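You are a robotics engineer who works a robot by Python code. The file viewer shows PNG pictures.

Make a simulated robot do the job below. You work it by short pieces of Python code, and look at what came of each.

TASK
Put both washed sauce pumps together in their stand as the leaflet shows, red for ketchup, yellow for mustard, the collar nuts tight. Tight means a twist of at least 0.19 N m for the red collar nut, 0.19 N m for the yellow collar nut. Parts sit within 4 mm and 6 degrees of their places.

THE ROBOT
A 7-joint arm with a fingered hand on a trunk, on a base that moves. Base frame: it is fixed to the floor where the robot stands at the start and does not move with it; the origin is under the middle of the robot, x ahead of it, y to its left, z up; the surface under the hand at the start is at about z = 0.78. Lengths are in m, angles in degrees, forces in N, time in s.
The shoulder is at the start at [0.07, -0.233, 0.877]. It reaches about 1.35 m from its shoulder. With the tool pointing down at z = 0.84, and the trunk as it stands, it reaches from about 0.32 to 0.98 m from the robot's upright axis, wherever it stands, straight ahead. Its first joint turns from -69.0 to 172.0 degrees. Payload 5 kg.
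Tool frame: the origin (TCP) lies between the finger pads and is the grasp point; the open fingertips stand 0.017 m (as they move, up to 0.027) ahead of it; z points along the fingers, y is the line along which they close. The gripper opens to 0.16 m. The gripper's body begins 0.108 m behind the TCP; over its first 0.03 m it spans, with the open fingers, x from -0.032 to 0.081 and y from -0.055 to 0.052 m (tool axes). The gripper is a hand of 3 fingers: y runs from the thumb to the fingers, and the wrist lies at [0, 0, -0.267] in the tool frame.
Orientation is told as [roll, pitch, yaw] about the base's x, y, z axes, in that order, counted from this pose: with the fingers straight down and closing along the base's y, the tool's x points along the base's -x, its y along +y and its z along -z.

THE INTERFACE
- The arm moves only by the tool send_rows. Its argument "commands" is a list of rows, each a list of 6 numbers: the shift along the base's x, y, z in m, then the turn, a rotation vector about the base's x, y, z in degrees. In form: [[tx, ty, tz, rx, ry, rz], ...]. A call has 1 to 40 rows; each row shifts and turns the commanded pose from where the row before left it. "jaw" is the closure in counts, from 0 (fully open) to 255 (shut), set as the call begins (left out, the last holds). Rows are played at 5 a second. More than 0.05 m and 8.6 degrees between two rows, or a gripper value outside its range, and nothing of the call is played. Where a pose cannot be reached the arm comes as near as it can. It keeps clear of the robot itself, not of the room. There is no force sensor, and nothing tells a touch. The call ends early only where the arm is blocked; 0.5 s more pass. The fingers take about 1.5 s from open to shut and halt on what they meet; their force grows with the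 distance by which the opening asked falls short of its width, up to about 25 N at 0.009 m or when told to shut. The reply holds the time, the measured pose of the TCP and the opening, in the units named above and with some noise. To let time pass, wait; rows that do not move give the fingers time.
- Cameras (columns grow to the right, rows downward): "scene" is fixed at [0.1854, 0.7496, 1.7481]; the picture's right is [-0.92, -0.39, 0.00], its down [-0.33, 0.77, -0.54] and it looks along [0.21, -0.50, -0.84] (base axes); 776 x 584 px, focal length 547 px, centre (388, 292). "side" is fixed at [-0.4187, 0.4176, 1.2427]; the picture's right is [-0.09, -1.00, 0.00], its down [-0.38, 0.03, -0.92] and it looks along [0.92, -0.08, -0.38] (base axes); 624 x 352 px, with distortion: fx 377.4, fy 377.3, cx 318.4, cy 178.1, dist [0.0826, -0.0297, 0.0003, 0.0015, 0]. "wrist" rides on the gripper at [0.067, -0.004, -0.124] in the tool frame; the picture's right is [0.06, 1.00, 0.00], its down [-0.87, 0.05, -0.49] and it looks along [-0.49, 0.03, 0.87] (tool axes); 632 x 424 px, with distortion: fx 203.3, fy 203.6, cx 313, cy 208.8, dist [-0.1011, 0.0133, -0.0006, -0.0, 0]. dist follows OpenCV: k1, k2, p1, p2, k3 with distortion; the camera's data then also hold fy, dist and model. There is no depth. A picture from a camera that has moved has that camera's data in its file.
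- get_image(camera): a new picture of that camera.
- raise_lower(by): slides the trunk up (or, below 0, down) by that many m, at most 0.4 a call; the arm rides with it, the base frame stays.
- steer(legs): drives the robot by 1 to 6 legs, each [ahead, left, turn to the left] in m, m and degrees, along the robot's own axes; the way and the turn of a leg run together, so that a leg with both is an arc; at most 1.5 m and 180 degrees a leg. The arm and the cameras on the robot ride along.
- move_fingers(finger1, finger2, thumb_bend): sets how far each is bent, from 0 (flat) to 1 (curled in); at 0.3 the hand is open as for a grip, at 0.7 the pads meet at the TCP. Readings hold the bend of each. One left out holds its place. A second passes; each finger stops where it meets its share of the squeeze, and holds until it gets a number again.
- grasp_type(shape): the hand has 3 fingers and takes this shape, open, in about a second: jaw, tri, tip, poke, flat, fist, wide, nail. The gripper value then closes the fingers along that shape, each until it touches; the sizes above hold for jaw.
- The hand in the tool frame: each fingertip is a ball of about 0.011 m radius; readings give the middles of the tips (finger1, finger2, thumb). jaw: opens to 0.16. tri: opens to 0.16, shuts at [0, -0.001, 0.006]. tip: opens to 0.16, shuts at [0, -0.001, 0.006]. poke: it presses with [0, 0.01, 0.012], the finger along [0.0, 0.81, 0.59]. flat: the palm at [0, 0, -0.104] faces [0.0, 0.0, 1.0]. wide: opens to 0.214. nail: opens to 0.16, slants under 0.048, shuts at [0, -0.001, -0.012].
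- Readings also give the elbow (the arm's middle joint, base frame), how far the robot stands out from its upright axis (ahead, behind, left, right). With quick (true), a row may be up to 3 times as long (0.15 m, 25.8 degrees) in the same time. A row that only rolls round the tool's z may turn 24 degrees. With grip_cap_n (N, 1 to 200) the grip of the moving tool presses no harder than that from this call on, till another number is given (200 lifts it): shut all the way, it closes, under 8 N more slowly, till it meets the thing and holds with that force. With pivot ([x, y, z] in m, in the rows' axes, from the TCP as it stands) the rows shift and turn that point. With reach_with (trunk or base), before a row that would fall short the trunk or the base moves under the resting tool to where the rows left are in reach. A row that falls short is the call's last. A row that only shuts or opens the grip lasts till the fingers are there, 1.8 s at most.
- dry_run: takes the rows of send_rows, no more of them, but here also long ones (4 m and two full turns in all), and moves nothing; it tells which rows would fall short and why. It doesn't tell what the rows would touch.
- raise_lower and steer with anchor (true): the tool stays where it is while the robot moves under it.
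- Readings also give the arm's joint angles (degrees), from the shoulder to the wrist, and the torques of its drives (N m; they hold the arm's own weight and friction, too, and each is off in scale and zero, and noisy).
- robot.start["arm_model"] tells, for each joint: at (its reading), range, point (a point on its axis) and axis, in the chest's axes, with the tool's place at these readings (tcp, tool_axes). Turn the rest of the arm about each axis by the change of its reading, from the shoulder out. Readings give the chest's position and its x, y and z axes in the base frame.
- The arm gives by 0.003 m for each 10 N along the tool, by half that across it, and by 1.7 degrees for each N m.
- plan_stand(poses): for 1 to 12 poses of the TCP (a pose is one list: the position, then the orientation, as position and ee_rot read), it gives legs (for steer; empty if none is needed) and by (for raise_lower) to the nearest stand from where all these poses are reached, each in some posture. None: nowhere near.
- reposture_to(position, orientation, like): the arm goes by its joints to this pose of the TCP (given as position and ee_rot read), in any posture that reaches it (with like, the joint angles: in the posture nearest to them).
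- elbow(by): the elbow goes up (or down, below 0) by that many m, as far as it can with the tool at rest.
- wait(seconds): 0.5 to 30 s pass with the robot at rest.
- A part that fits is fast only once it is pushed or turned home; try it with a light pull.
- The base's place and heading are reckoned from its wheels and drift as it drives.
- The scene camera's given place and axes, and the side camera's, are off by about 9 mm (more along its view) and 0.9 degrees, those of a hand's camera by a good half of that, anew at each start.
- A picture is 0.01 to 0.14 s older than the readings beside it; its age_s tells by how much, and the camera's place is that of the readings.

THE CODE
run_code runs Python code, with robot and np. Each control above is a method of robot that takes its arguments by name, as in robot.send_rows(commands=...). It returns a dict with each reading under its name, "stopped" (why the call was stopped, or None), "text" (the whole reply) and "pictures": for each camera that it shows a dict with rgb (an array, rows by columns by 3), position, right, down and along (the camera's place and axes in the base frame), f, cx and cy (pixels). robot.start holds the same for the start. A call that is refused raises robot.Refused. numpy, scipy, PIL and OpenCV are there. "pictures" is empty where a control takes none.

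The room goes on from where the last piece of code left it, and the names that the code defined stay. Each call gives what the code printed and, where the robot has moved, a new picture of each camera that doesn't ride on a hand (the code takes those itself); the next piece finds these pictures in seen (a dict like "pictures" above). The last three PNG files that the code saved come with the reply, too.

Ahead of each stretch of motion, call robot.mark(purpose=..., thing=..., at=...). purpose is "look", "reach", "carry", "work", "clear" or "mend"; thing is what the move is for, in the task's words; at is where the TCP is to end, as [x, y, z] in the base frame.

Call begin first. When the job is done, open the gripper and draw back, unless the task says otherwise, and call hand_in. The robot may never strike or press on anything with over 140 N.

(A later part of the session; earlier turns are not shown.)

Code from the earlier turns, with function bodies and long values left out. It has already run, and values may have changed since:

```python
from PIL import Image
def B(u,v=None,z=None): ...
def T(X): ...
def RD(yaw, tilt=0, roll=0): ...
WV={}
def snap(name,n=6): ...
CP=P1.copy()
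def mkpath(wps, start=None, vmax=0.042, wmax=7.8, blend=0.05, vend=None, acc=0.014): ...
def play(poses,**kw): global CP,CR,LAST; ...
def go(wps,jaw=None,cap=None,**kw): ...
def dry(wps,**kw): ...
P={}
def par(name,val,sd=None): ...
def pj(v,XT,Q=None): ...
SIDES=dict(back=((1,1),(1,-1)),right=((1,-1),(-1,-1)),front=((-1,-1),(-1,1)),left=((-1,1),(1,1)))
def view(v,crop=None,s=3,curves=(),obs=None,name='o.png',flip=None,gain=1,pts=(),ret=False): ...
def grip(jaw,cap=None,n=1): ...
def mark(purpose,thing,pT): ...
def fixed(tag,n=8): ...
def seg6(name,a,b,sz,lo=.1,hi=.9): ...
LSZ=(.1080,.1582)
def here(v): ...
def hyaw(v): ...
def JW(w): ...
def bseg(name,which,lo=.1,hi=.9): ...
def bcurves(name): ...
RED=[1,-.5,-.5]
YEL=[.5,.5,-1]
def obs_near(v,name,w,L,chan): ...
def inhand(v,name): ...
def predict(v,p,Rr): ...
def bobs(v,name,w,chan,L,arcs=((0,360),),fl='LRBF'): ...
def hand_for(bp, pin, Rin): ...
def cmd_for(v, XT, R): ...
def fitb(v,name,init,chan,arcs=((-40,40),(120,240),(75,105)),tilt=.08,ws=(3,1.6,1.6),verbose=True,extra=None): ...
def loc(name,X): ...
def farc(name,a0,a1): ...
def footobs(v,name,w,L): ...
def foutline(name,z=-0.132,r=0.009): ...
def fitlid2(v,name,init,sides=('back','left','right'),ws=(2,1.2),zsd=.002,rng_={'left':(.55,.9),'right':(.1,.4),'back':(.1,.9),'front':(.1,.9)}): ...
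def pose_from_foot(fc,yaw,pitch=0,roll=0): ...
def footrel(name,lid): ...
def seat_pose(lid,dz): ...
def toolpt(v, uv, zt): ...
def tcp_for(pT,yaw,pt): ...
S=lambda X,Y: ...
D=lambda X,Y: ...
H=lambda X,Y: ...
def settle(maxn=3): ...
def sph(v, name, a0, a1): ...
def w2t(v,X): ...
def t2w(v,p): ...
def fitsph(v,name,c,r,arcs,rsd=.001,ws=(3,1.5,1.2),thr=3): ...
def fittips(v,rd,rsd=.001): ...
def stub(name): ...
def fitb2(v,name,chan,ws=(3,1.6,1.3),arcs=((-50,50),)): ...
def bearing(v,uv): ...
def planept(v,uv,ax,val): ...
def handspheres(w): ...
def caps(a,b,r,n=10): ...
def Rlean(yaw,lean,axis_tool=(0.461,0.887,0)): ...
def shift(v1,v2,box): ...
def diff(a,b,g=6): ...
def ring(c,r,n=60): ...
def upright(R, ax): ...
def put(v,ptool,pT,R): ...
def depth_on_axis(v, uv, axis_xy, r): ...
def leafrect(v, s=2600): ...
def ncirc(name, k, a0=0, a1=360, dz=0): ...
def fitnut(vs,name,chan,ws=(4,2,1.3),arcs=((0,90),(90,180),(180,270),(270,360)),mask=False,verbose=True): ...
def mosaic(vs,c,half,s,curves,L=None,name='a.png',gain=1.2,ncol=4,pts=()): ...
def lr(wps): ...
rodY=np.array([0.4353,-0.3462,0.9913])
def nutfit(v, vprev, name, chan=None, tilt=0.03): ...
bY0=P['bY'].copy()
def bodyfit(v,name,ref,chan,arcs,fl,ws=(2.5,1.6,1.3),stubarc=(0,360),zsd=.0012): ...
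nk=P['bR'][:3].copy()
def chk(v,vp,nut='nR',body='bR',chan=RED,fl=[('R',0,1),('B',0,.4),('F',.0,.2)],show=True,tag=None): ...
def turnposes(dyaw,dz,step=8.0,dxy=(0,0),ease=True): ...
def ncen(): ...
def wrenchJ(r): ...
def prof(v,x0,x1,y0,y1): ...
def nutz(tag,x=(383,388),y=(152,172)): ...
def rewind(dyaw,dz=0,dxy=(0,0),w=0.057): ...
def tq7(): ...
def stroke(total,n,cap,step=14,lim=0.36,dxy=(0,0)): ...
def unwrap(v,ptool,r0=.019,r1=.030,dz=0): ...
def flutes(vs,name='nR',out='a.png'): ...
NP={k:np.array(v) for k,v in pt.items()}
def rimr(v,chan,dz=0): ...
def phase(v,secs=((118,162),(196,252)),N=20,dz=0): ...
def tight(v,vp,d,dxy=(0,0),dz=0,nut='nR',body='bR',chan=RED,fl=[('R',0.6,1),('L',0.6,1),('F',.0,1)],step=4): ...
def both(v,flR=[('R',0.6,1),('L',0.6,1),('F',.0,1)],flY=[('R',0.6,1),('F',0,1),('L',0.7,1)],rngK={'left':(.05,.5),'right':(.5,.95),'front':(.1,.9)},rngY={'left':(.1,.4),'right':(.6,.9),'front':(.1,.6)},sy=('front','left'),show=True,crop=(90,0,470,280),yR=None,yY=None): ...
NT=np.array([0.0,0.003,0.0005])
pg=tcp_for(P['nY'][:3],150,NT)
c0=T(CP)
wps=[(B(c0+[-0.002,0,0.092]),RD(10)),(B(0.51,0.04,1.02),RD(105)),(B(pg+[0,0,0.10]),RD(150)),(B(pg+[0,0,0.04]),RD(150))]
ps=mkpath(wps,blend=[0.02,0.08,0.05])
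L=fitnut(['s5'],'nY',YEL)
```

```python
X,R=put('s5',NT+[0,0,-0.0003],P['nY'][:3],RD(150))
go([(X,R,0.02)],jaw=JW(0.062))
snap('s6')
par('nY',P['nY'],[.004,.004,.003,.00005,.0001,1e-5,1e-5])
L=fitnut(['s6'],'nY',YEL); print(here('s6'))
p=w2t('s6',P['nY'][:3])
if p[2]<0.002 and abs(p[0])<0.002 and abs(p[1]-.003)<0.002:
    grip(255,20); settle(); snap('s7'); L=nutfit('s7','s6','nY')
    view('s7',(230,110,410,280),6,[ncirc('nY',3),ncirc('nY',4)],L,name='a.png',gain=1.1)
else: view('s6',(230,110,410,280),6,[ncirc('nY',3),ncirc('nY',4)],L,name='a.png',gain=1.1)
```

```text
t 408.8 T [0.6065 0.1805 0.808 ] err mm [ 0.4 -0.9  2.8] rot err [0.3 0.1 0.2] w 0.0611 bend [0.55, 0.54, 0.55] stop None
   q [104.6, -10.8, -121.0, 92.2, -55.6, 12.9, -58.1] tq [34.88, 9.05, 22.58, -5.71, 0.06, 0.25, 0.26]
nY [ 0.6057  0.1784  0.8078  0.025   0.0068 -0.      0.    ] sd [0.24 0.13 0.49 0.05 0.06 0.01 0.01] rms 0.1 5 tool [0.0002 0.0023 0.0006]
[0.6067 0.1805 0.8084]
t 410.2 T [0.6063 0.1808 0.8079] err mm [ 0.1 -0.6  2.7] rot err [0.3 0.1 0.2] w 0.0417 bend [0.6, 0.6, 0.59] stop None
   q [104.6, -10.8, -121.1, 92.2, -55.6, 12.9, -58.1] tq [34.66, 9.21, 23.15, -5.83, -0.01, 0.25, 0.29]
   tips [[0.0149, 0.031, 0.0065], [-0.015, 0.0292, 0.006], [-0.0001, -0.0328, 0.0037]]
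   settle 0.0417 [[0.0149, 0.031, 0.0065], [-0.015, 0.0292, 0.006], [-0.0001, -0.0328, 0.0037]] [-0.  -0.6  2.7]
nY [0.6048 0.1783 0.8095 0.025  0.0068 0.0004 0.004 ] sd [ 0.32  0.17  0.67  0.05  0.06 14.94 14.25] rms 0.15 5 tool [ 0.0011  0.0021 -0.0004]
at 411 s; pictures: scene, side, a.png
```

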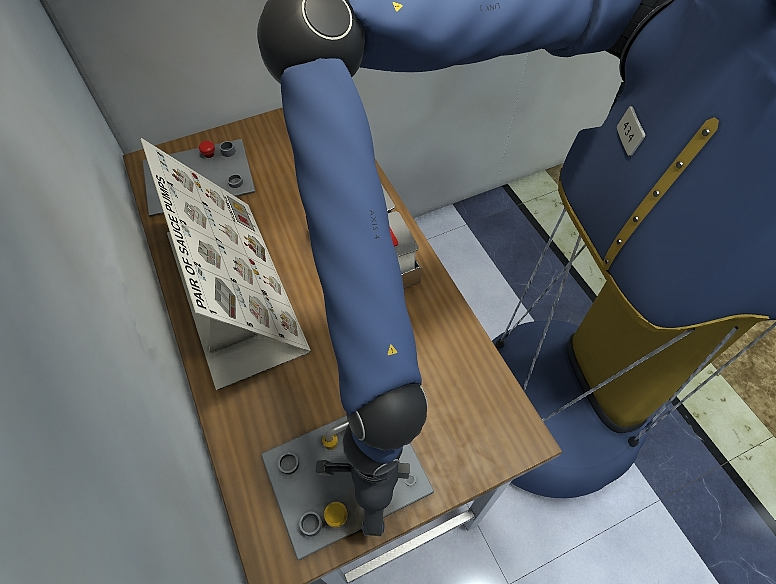

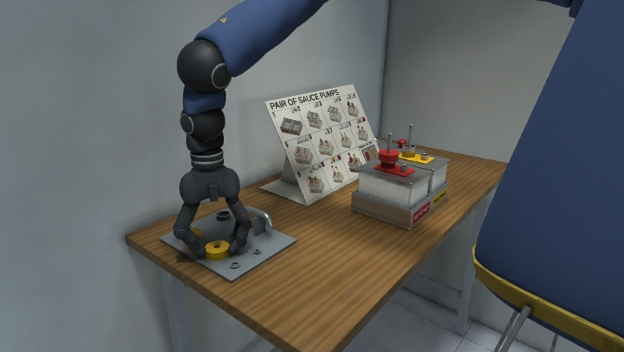

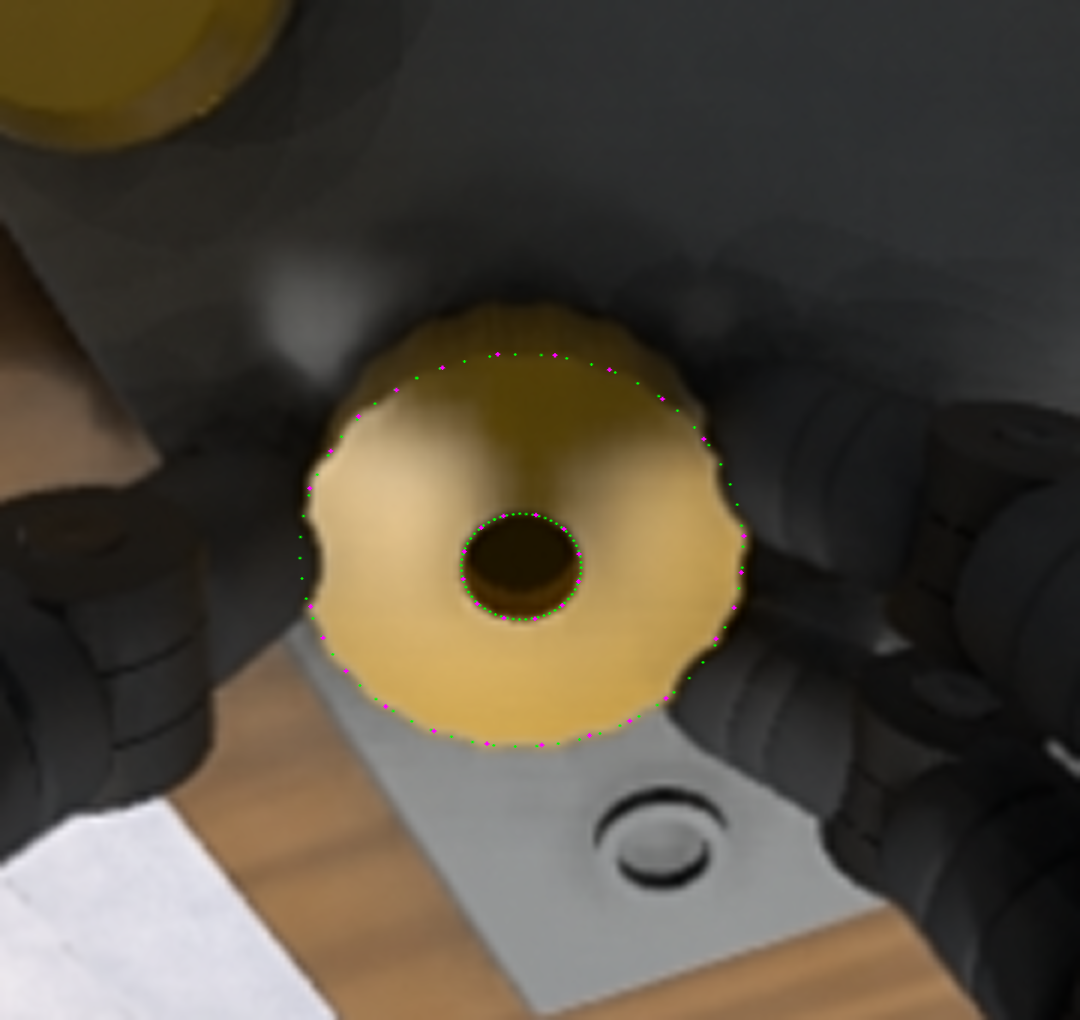

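```python
NH=np.array([0.0009,0.0021,0.0]); YY=224
mark('carry','yellow collar nut',[0.4352,-0.3468,0.953])
ph=tcp_for(rodY+[-0.0015,-0.001,0.027],YY,NH)
wps=[(B(T(CP)+[0,0,0.10]),RD(150),0.03),(B(0.48,-0.10,1.06),RD(200)),(B(ph+[0,0,0.04]),RD(YY-2)),(B(ph),RD(YY),0.015)]
dry(wps,blend=[0.04,0.1,0.025])
go(wps,blend=[0.04,0.1,0.025])
snap('s8'); fixed('s8')
L=nutfit('s8','s7','nY')
L+=bodyfit('s8','bY',bY0+np.r_[-0.0015,-0.001,0,0,0,0],YEL,[],[('R',0,1),('B',0,.7),('F',.0,.5)],ws=(3,1.6,1.3))
ry=rodY+P['bY'][:3]-bY0[:3]; print(ry,w2t('s8',ry))
view('s8',(230,90,400,260),6,[ncirc('nY',3),ncirc('nY',4)]+bcurves('bY')+[ring(ry,.005,16)],L,name='a.png',gain=1.1)
mosaic(['Ss8','Ds8'],rodY,40,9,[ncirc('nY',3),ring(rodY,.006,16)],name='b.png')
```

```text
22 rows: every row is in reach
fingertips at the last pose, as now bent (base frame): [[0.578, 0.1, 1.016], [0.577, 0.07, 1.016], [0.514, 0.083, 1.018]]
t 416.2 T [ 0.4318 -0.3448  1.0219] err mm [0.1 1.5 3.6] rot err [-0.2 -0.2  0.2] w 0.0415 bend [0.6, 0.61, 0.59] stop None
   q [132.4, 48.6, -129.1, 132.8, -68.5, 15.8, -157.3] tq [23.96, -21.67, 21.58, -6.84, 0.03, 0.25, 0.21]
nY [ 0.4339 -0.3463  1.0223  0.025   0.0069 -0.0078 -0.0078] sd [ 0.24  0.28  0.7   0.05  0.06 14.63 15.48] rms 0.21 5 tool [0.0013 0.0021 0.0001]
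bY [ 0.4337 -0.3481  0.9322] 179.42 d mm [-0.1 -0.6 -0.4] sd [0.22 0.25 0.72] rms 0.13 4 neck tool [0.0002 0.0031 0.0902]
[ 0.4337 -0.3478  0.9909] [0.0003 0.003  0.0315]
at 416 s; pictures: scene, side, a.png, b.png
```

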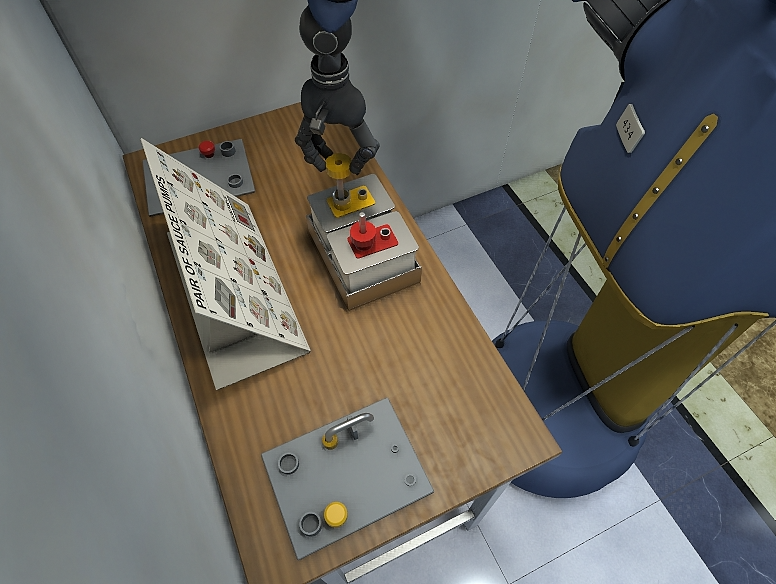

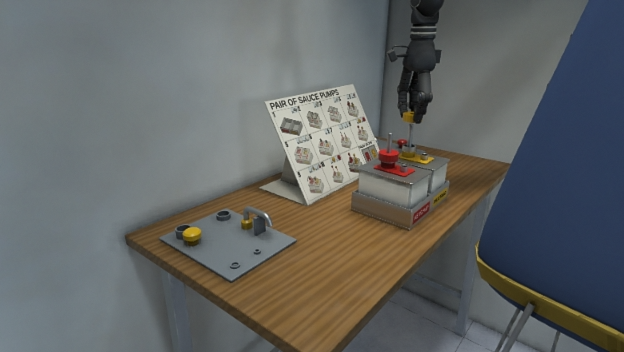

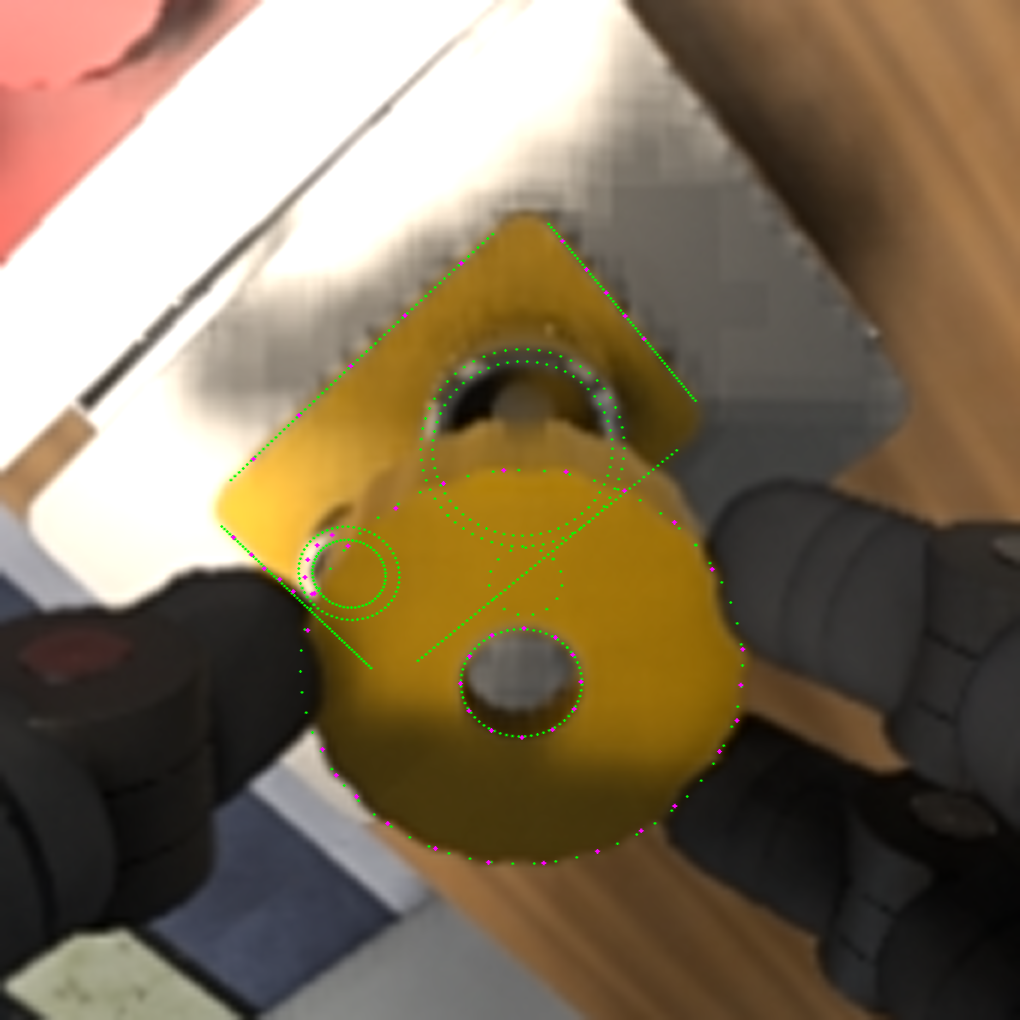

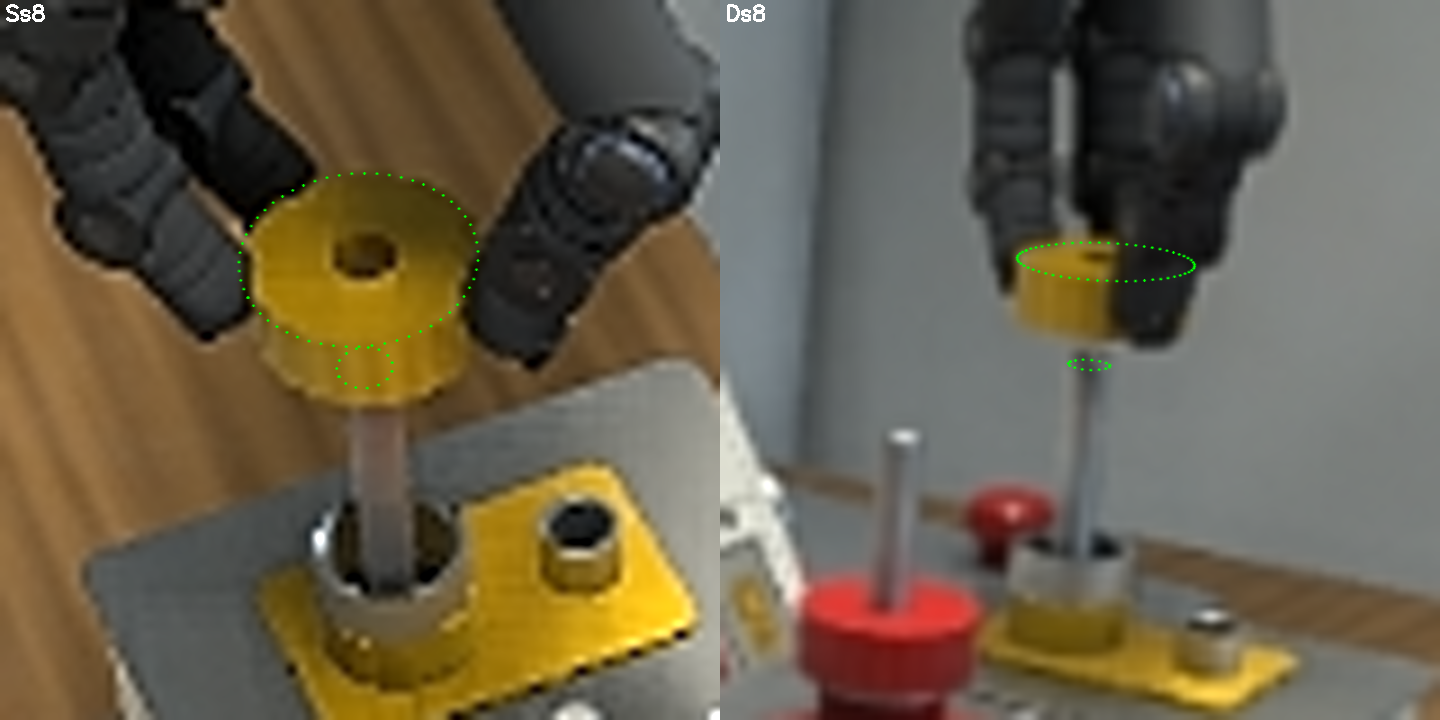

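```python
NH=np.array([0.0012,0.0021,0.0])
X,R=put('s8',NH,ry+[0,0,0.0075],RD(YY))
go([(X,R,0.012)])
snap('s9')
L=nutfit('s9','s8','nY')
L=bodyfit('s9','bY',P['bY'].copy(),YEL,[],[('R',0,1),('B',0,.6),('F',.0,.35)],stubarc=None,ws=(3.5,1.6,1.3))
ry=rodY+P['bY'][:3]-bY0[:3]; print(ry,w2t('s9',ry))
a=view('s9',(240,100,380,250),6,[ncirc('nY',3),ncirc('nY',4)]+bcurves('bY'),L,gain=1.2,ret=True)
b=view('s9',(302,188,332,218),30,[ncirc('nY',4),ncirc('nY',4,dz=-.005),ring(ry,.005,30)],gain=1.8,ret=True)
Image.fromarray(np.hstack([a,b])).save('a.png')
```

```text
t 417.2 T [ 0.4321 -0.3459  0.9972] err mm [0.5 1.8 2.9] rot err [-0.3 -0.1  0.4] w 0.0415 bend [0.6, 0.61, 0.59] stop None
   q [130.1, 48.6, -129.5, 132.9, -67.7, 13.1, -157.2] tq [24.5, -19.86, 21.27, -5.19, 0.07, 0.23, 0.26]
nY [ 0.4345 -0.3469  0.9994  0.025   0.0069 -0.0048 -0.0012] sd [ 0.23  0.27  0.67  0.05  0.06 14.4  15.41] rms 0.17 5 tool [ 0.0013  0.0022 -0.    ]
bY [ 0.4343 -0.3483  0.9322] 179.46 d mm [ 0.7 -0.2 -0. ] sd [0.21 0.26 1.2 ] rms 0.03 2 neck tool [0.0003 0.003  0.0672]
[ 0.4344 -0.3481  0.9909] [0.0005 0.0029 0.0085]
at 417 s; pictures: scene, side, a.png
```

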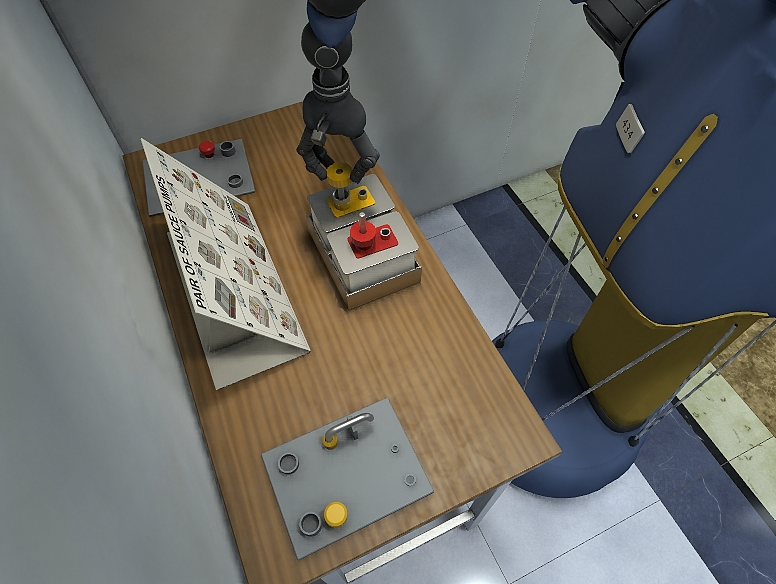

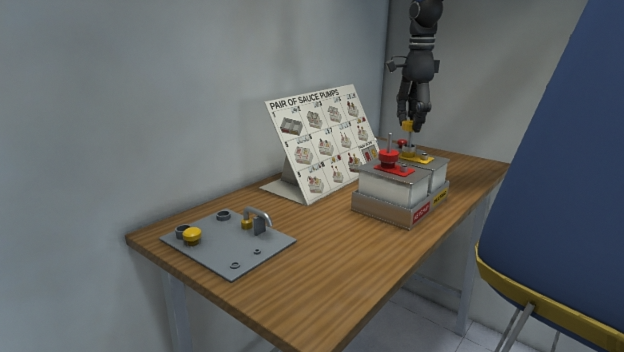

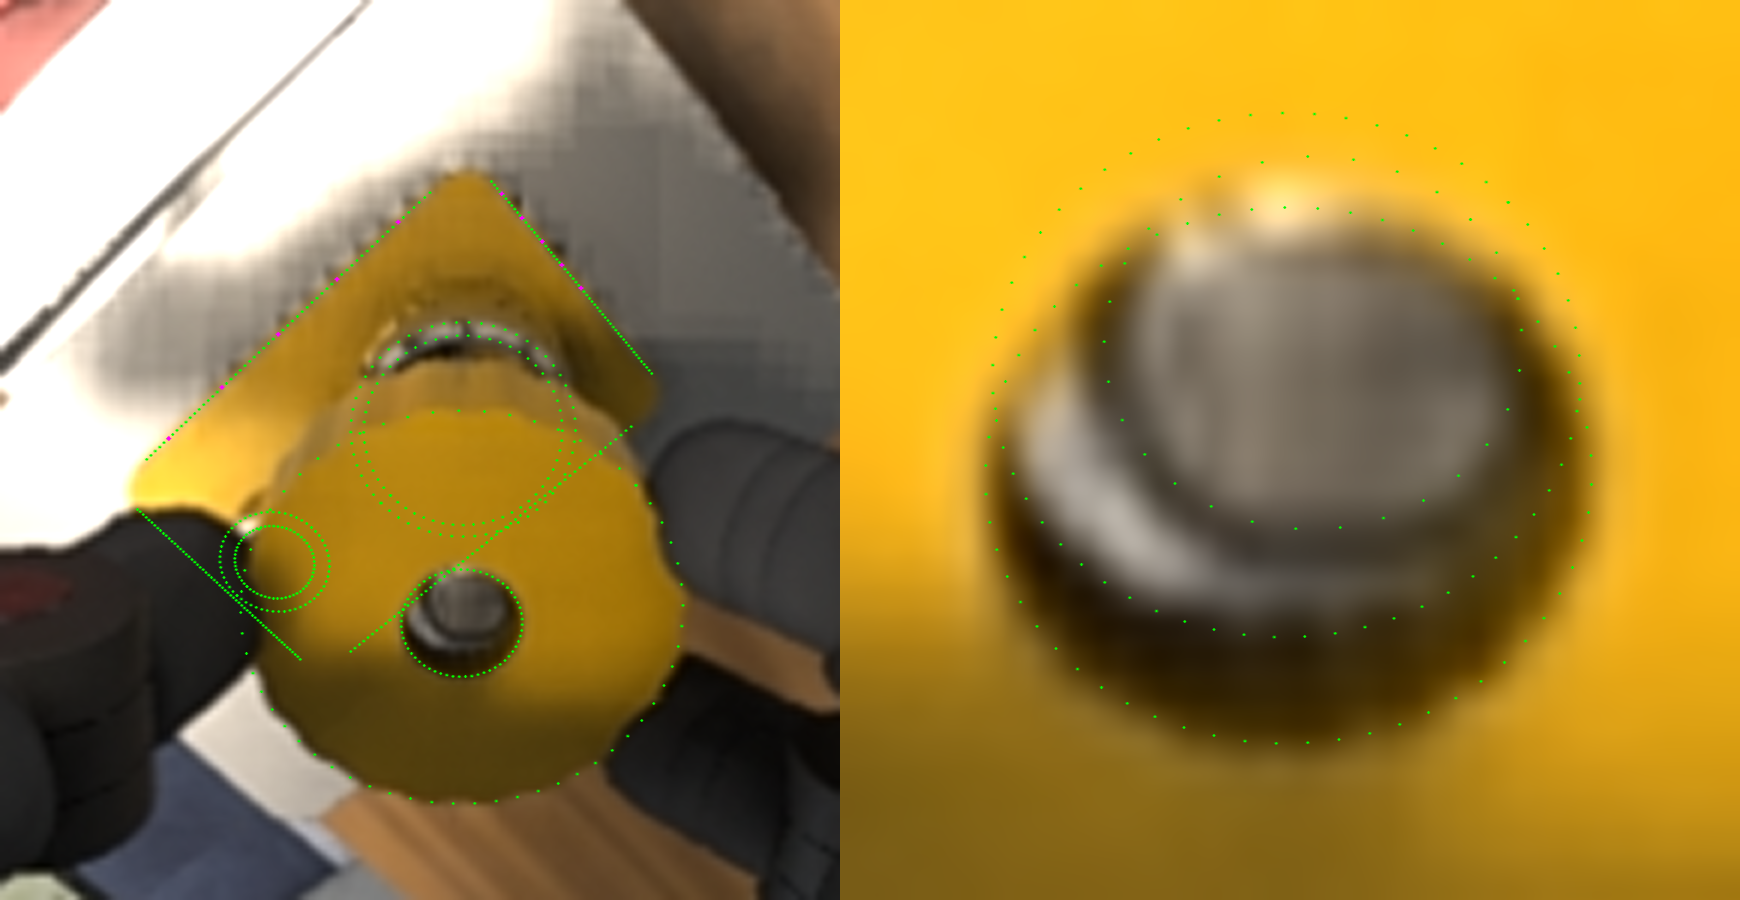

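```python
ry2=t2w('s9',[0.0005,0.0031,0.0085])
X,R=put('s9',NH,np.r_[ry2[:2],0.9975],RD(YY))
go([(X,R,0.004),(X+[0,0,-0.016],R,0.005)],blend=0.001)
snap('t0')
L=nutfit('t0','s9','nY')
L=bodyfit('t0','bY',P['bY'].copy(),YEL,[],[('R',0,1),('B',0,.55),('F',.0,.15)],stubarc=None,ws=(3.5,1.6,1.3))
ry=rodY+P['bY'][:3]-bY0[:3]; print(ry,w2t('t0',ry))
view('t0',(240,100,400,260),6,[ncirc('nY',3),ncirc('nY',4),ring(ry,.005,30)]+bcurves('bY'),L,gain=1.1,name='a.png')
```

```text
t 418.3 T [ 0.4308 -0.3488  0.9806] err mm [-1.   0.2  4.2] rot err [-0.  -0.2 -0.1] w 0.0415 bend [0.6, 0.61, 0.59] stop None
   q [128.3, 49.3, -130.0, 132.7, -66.9, 11.1, -157.4] tq [24.77, -20.61, 21.46, -4.78, 0.15, 0.21, 0.26]
nY [ 0.4329 -0.3493  0.9801  0.025   0.0069 -0.0092 -0.0013] sd [ 0.24  0.27  0.7   0.05  0.06 14.44 15.17] rms 0.19 5 tool [0.0012 0.0021 0.0006]
bY [ 0.4331 -0.3479  0.9322] 179.39 d mm [-1.3  0.4  0. ] sd [0.21 0.24 1.2 ] rms 0.06 2 neck tool [0.002  0.0014 0.0485]
[ 0.4331 -0.3477  0.9909] [ 0.0025  0.0011 -0.0102]
at 418 s; pictures: scene, side, a.png
```

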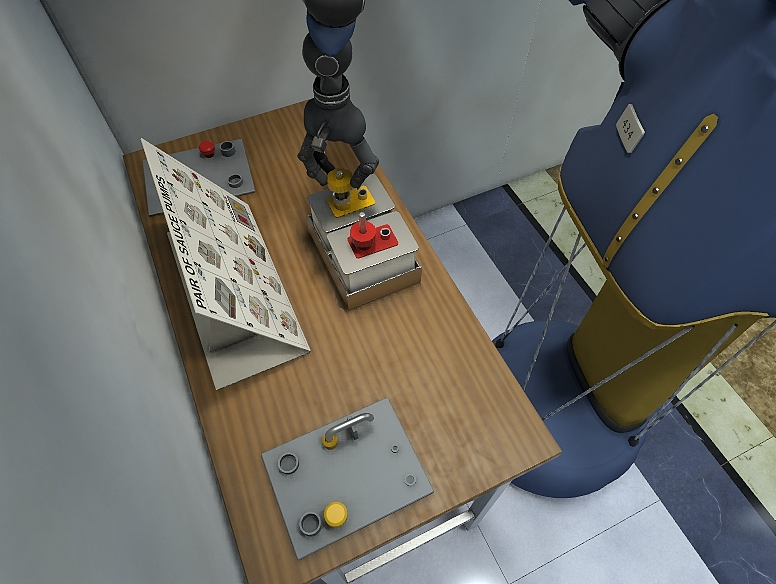

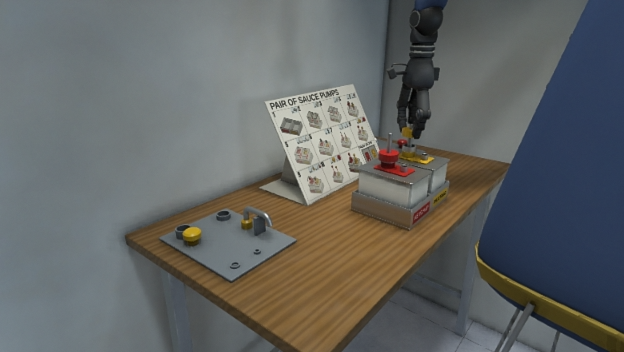

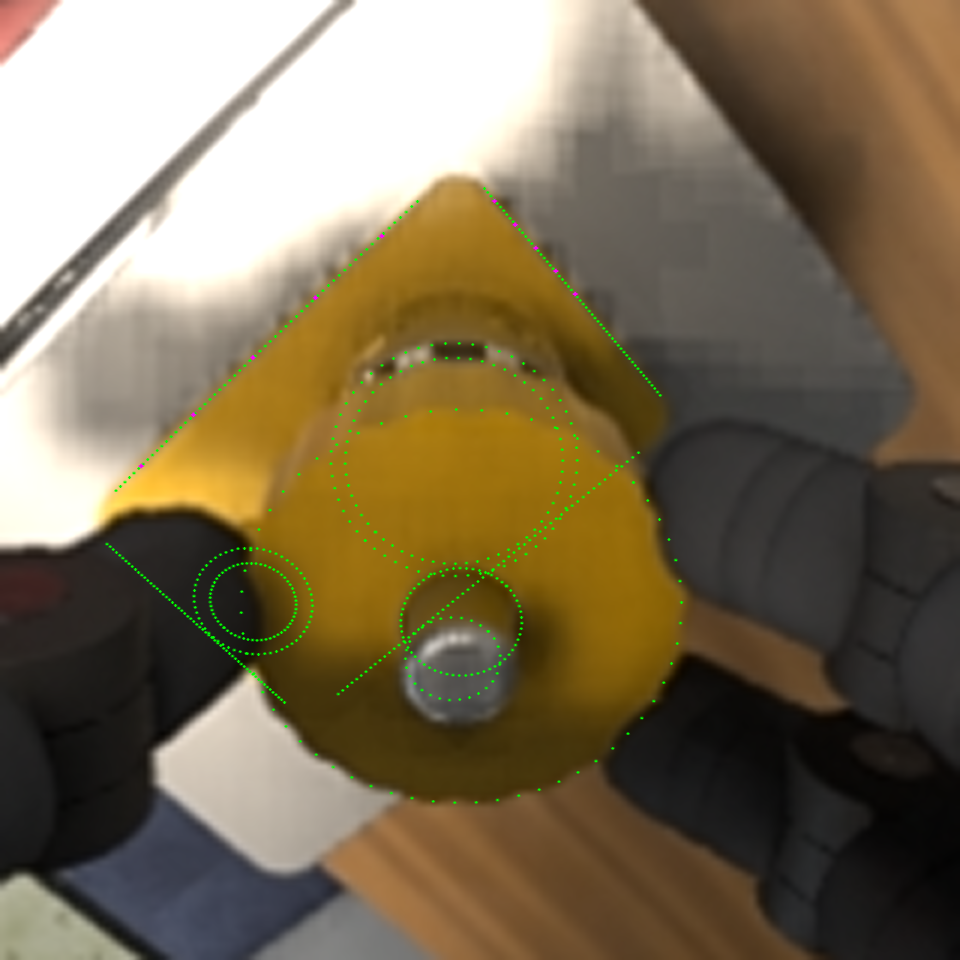

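```python
ny=P['bY'][:3].copy()
X,R=put('t0',NH,ny+[0,-0.0002,0.0172],RD(YY))
go([(X+[0,0,0.007],R,0.012),(X,R,0.003)],blend=0)
snap('t1'); fixed('t1'); nutfit('t1','t0','nY')
L=bodyfit('t1','bY',np.r_[P['nY'][:2],P['bY'][2:4]],YEL,[],[('R',0,.85),('B',0,.45),('F',.9,1),('L',.85,1)],stubarc=None,ws=(4,2,1.3))
print(((P['nY'][:3]-P['bY'][:3])*1e3).round(1))
view('t1',(220,90,420,290),5,[ncirc('nY',3),ncirc('nY',4)]+bcurves('bY'),L,gain=1.1,name='a.png')
mosaic(['St1','Dt1'],ny,32,10,[],name='b.png')
print(pj('Dt1',ny)); nutz('t1',x=(404,409),y=(143,162)); nutz('s8',x=(404,409),y=(143,162))
```

```text
t 419.6 T [ 0.432  -0.3478  0.9527] err mm [-0.  -0.   7.6] rot err [ 0.1 -0.2 -0.1] w 0.0418 bend [0.6, 0.61, 0.59] stop None
   q [123.2, 49.7, -127.8, 132.2, -68.0, 7.7, -158.1] tq [22.87, -16.9, 17.62, -5.01, -0.3, -0.19, 0.17]
nY [ 0.4331 -0.3483  0.9524  0.025   0.0069 -0.0072 -0.0056] sd [ 0.25  0.27  0.69  0.05  0.06 14.43 15.04] rms 0.19 5 tool [ 0.0013  0.0019 -0.0004]
bY [ 0.4322 -0.3484  0.9333] 179.24 d mm [-0.9 -0.1  1.1] sd [0.18 0.2  0.55] rms 0.14 4 neck tool [0.0006 0.0014 0.0187]
[ 0.9  0.1 19.1]
[409.2263 146.2513]
t1 [80. 79. 77. 76. 72. 62. 68. 76. 73. 69. 68. 67. 67. 64. 69. 91. 66. 59. 72.]
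s8 [54. 59. 41. 63. 90. 89. 85. 85. 84. 77. 73. 70. 69. 63. 72. 97. 64. 61. 72.]
at 420 s; pictures: scene, side, a.png, b.png
```

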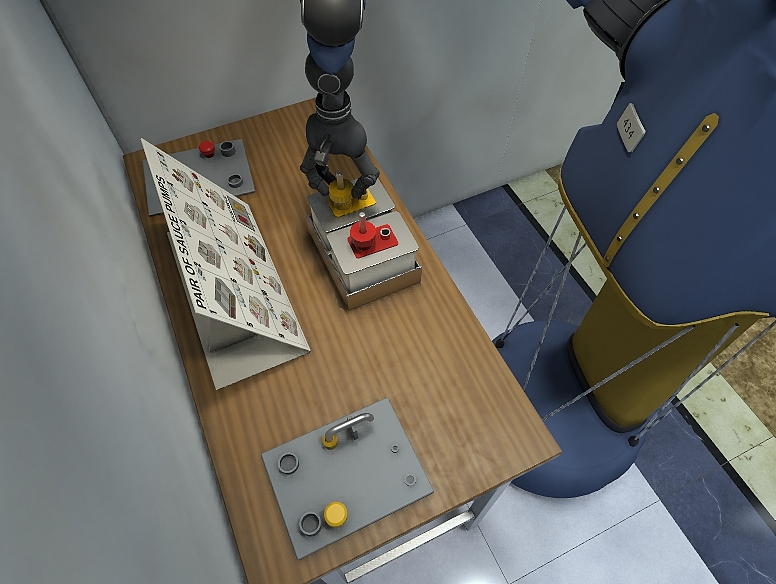

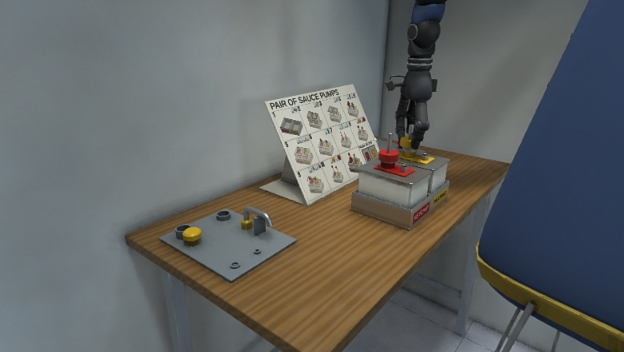

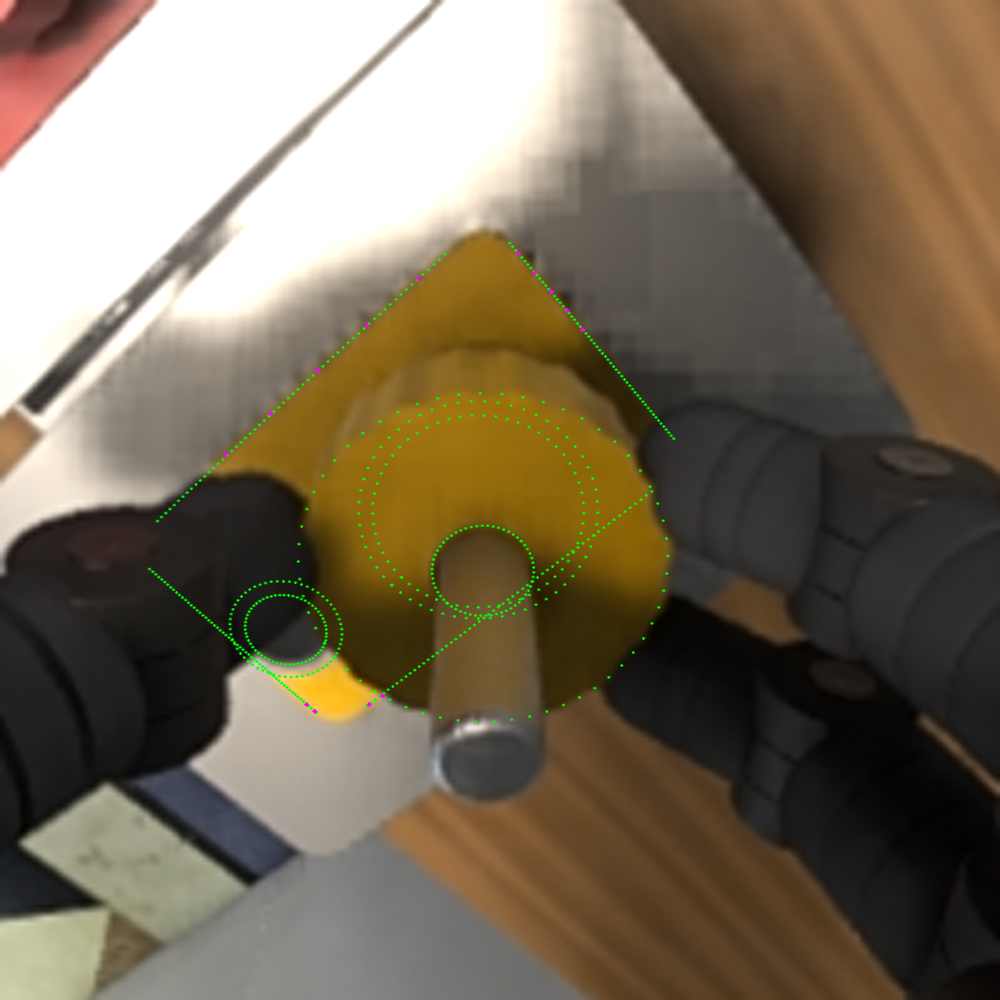

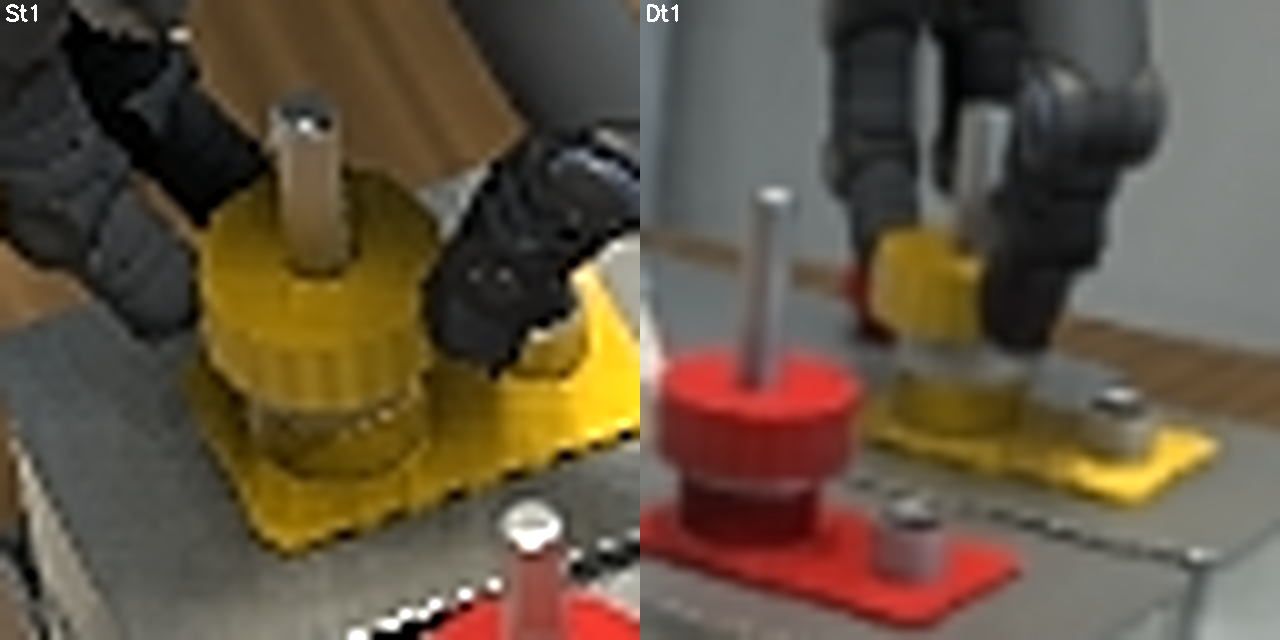

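```python
PV=np.array([0.0016,0.0013,0.0])
mark('work','yellow collar nut',[0.4352,-0.3468,0.942])
play(turnposes(-320,-0.0017,step=14),grip_cap_n=14)
snap('t2'); fixed('t2'); nutfit('t2','t1','nY')
L=bodyfit('t2','bY',np.r_[P['nY'][:2],P['bY'][2:4]],YEL,[],[('R',0,1),('B',0,.2),('F',.0,.7)],ws=(4,2,1.3))
print(((P['nY'][:3]-P['bY'][:3])*1e3).round(1),ncen())
view('t2',(200,80,420,290),4.5,[ncirc('nY',3),ncirc('nY',4)]+bcurves('bY'),L,gain=1.1,name='a.png')
mosaic(['Dt1','Dt2'],ny,20,16,[],name='b.png')
def nutb(tag,x=(405,411),y=(143,160)): print(tag,WV['D'+tag]['rgb'][y[0]:y[1],x[0]:x[1],2].mean(1).round(0))
nutb('t1'); nutb('t2')
```

```text
t 424.7 T [ 0.4326 -0.3503  0.949 ] err mm [-0.  -1.2  5.6] rot err [ 0.2 -0.3  0. ] w 0.0417 bend [0.6, 0.61, 0.59] stop None
   q [116.6, 52.6, -118.9, 132.0, -74.1, 6.5, 161.0] tq [23.17, -15.61, 19.04, -2.46, -0.06, 0.2, 0.17]
nY [ 0.4347 -0.3483  0.9515  0.025   0.007  -0.0017 -0.0017] sd [ 0.07  0.33  0.63  0.05  0.06 13.47 15.59] rms 0.15 5 tool [ 0.0022  0.0024 -0.0021]
bY [ 0.434  -0.3487  0.934 ] 178.87 d mm [-0.7 -0.5  0.7] sd [0.17 0.24 0.44] rms 0.31 4 neck tool [0.0016 0.0016 0.0155]
[ 0.7  0.5 17.5] (array([ 0.434 , -0.3488,  0.949 ]), array([ 0.4341, -0.3476,  0.9434]))
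t1 [17. 18. 19. 24. 34. 40. 55. 64. 58. 39. 21. 12. 13. 13. 10. 34. 21.]
t2 [16. 18. 18. 19. 26. 37. 39. 53. 56. 35. 21. 13. 12.  7. 12. 43. 24.]
at 425 s; pictures: scene, side, a.png, b.png
```

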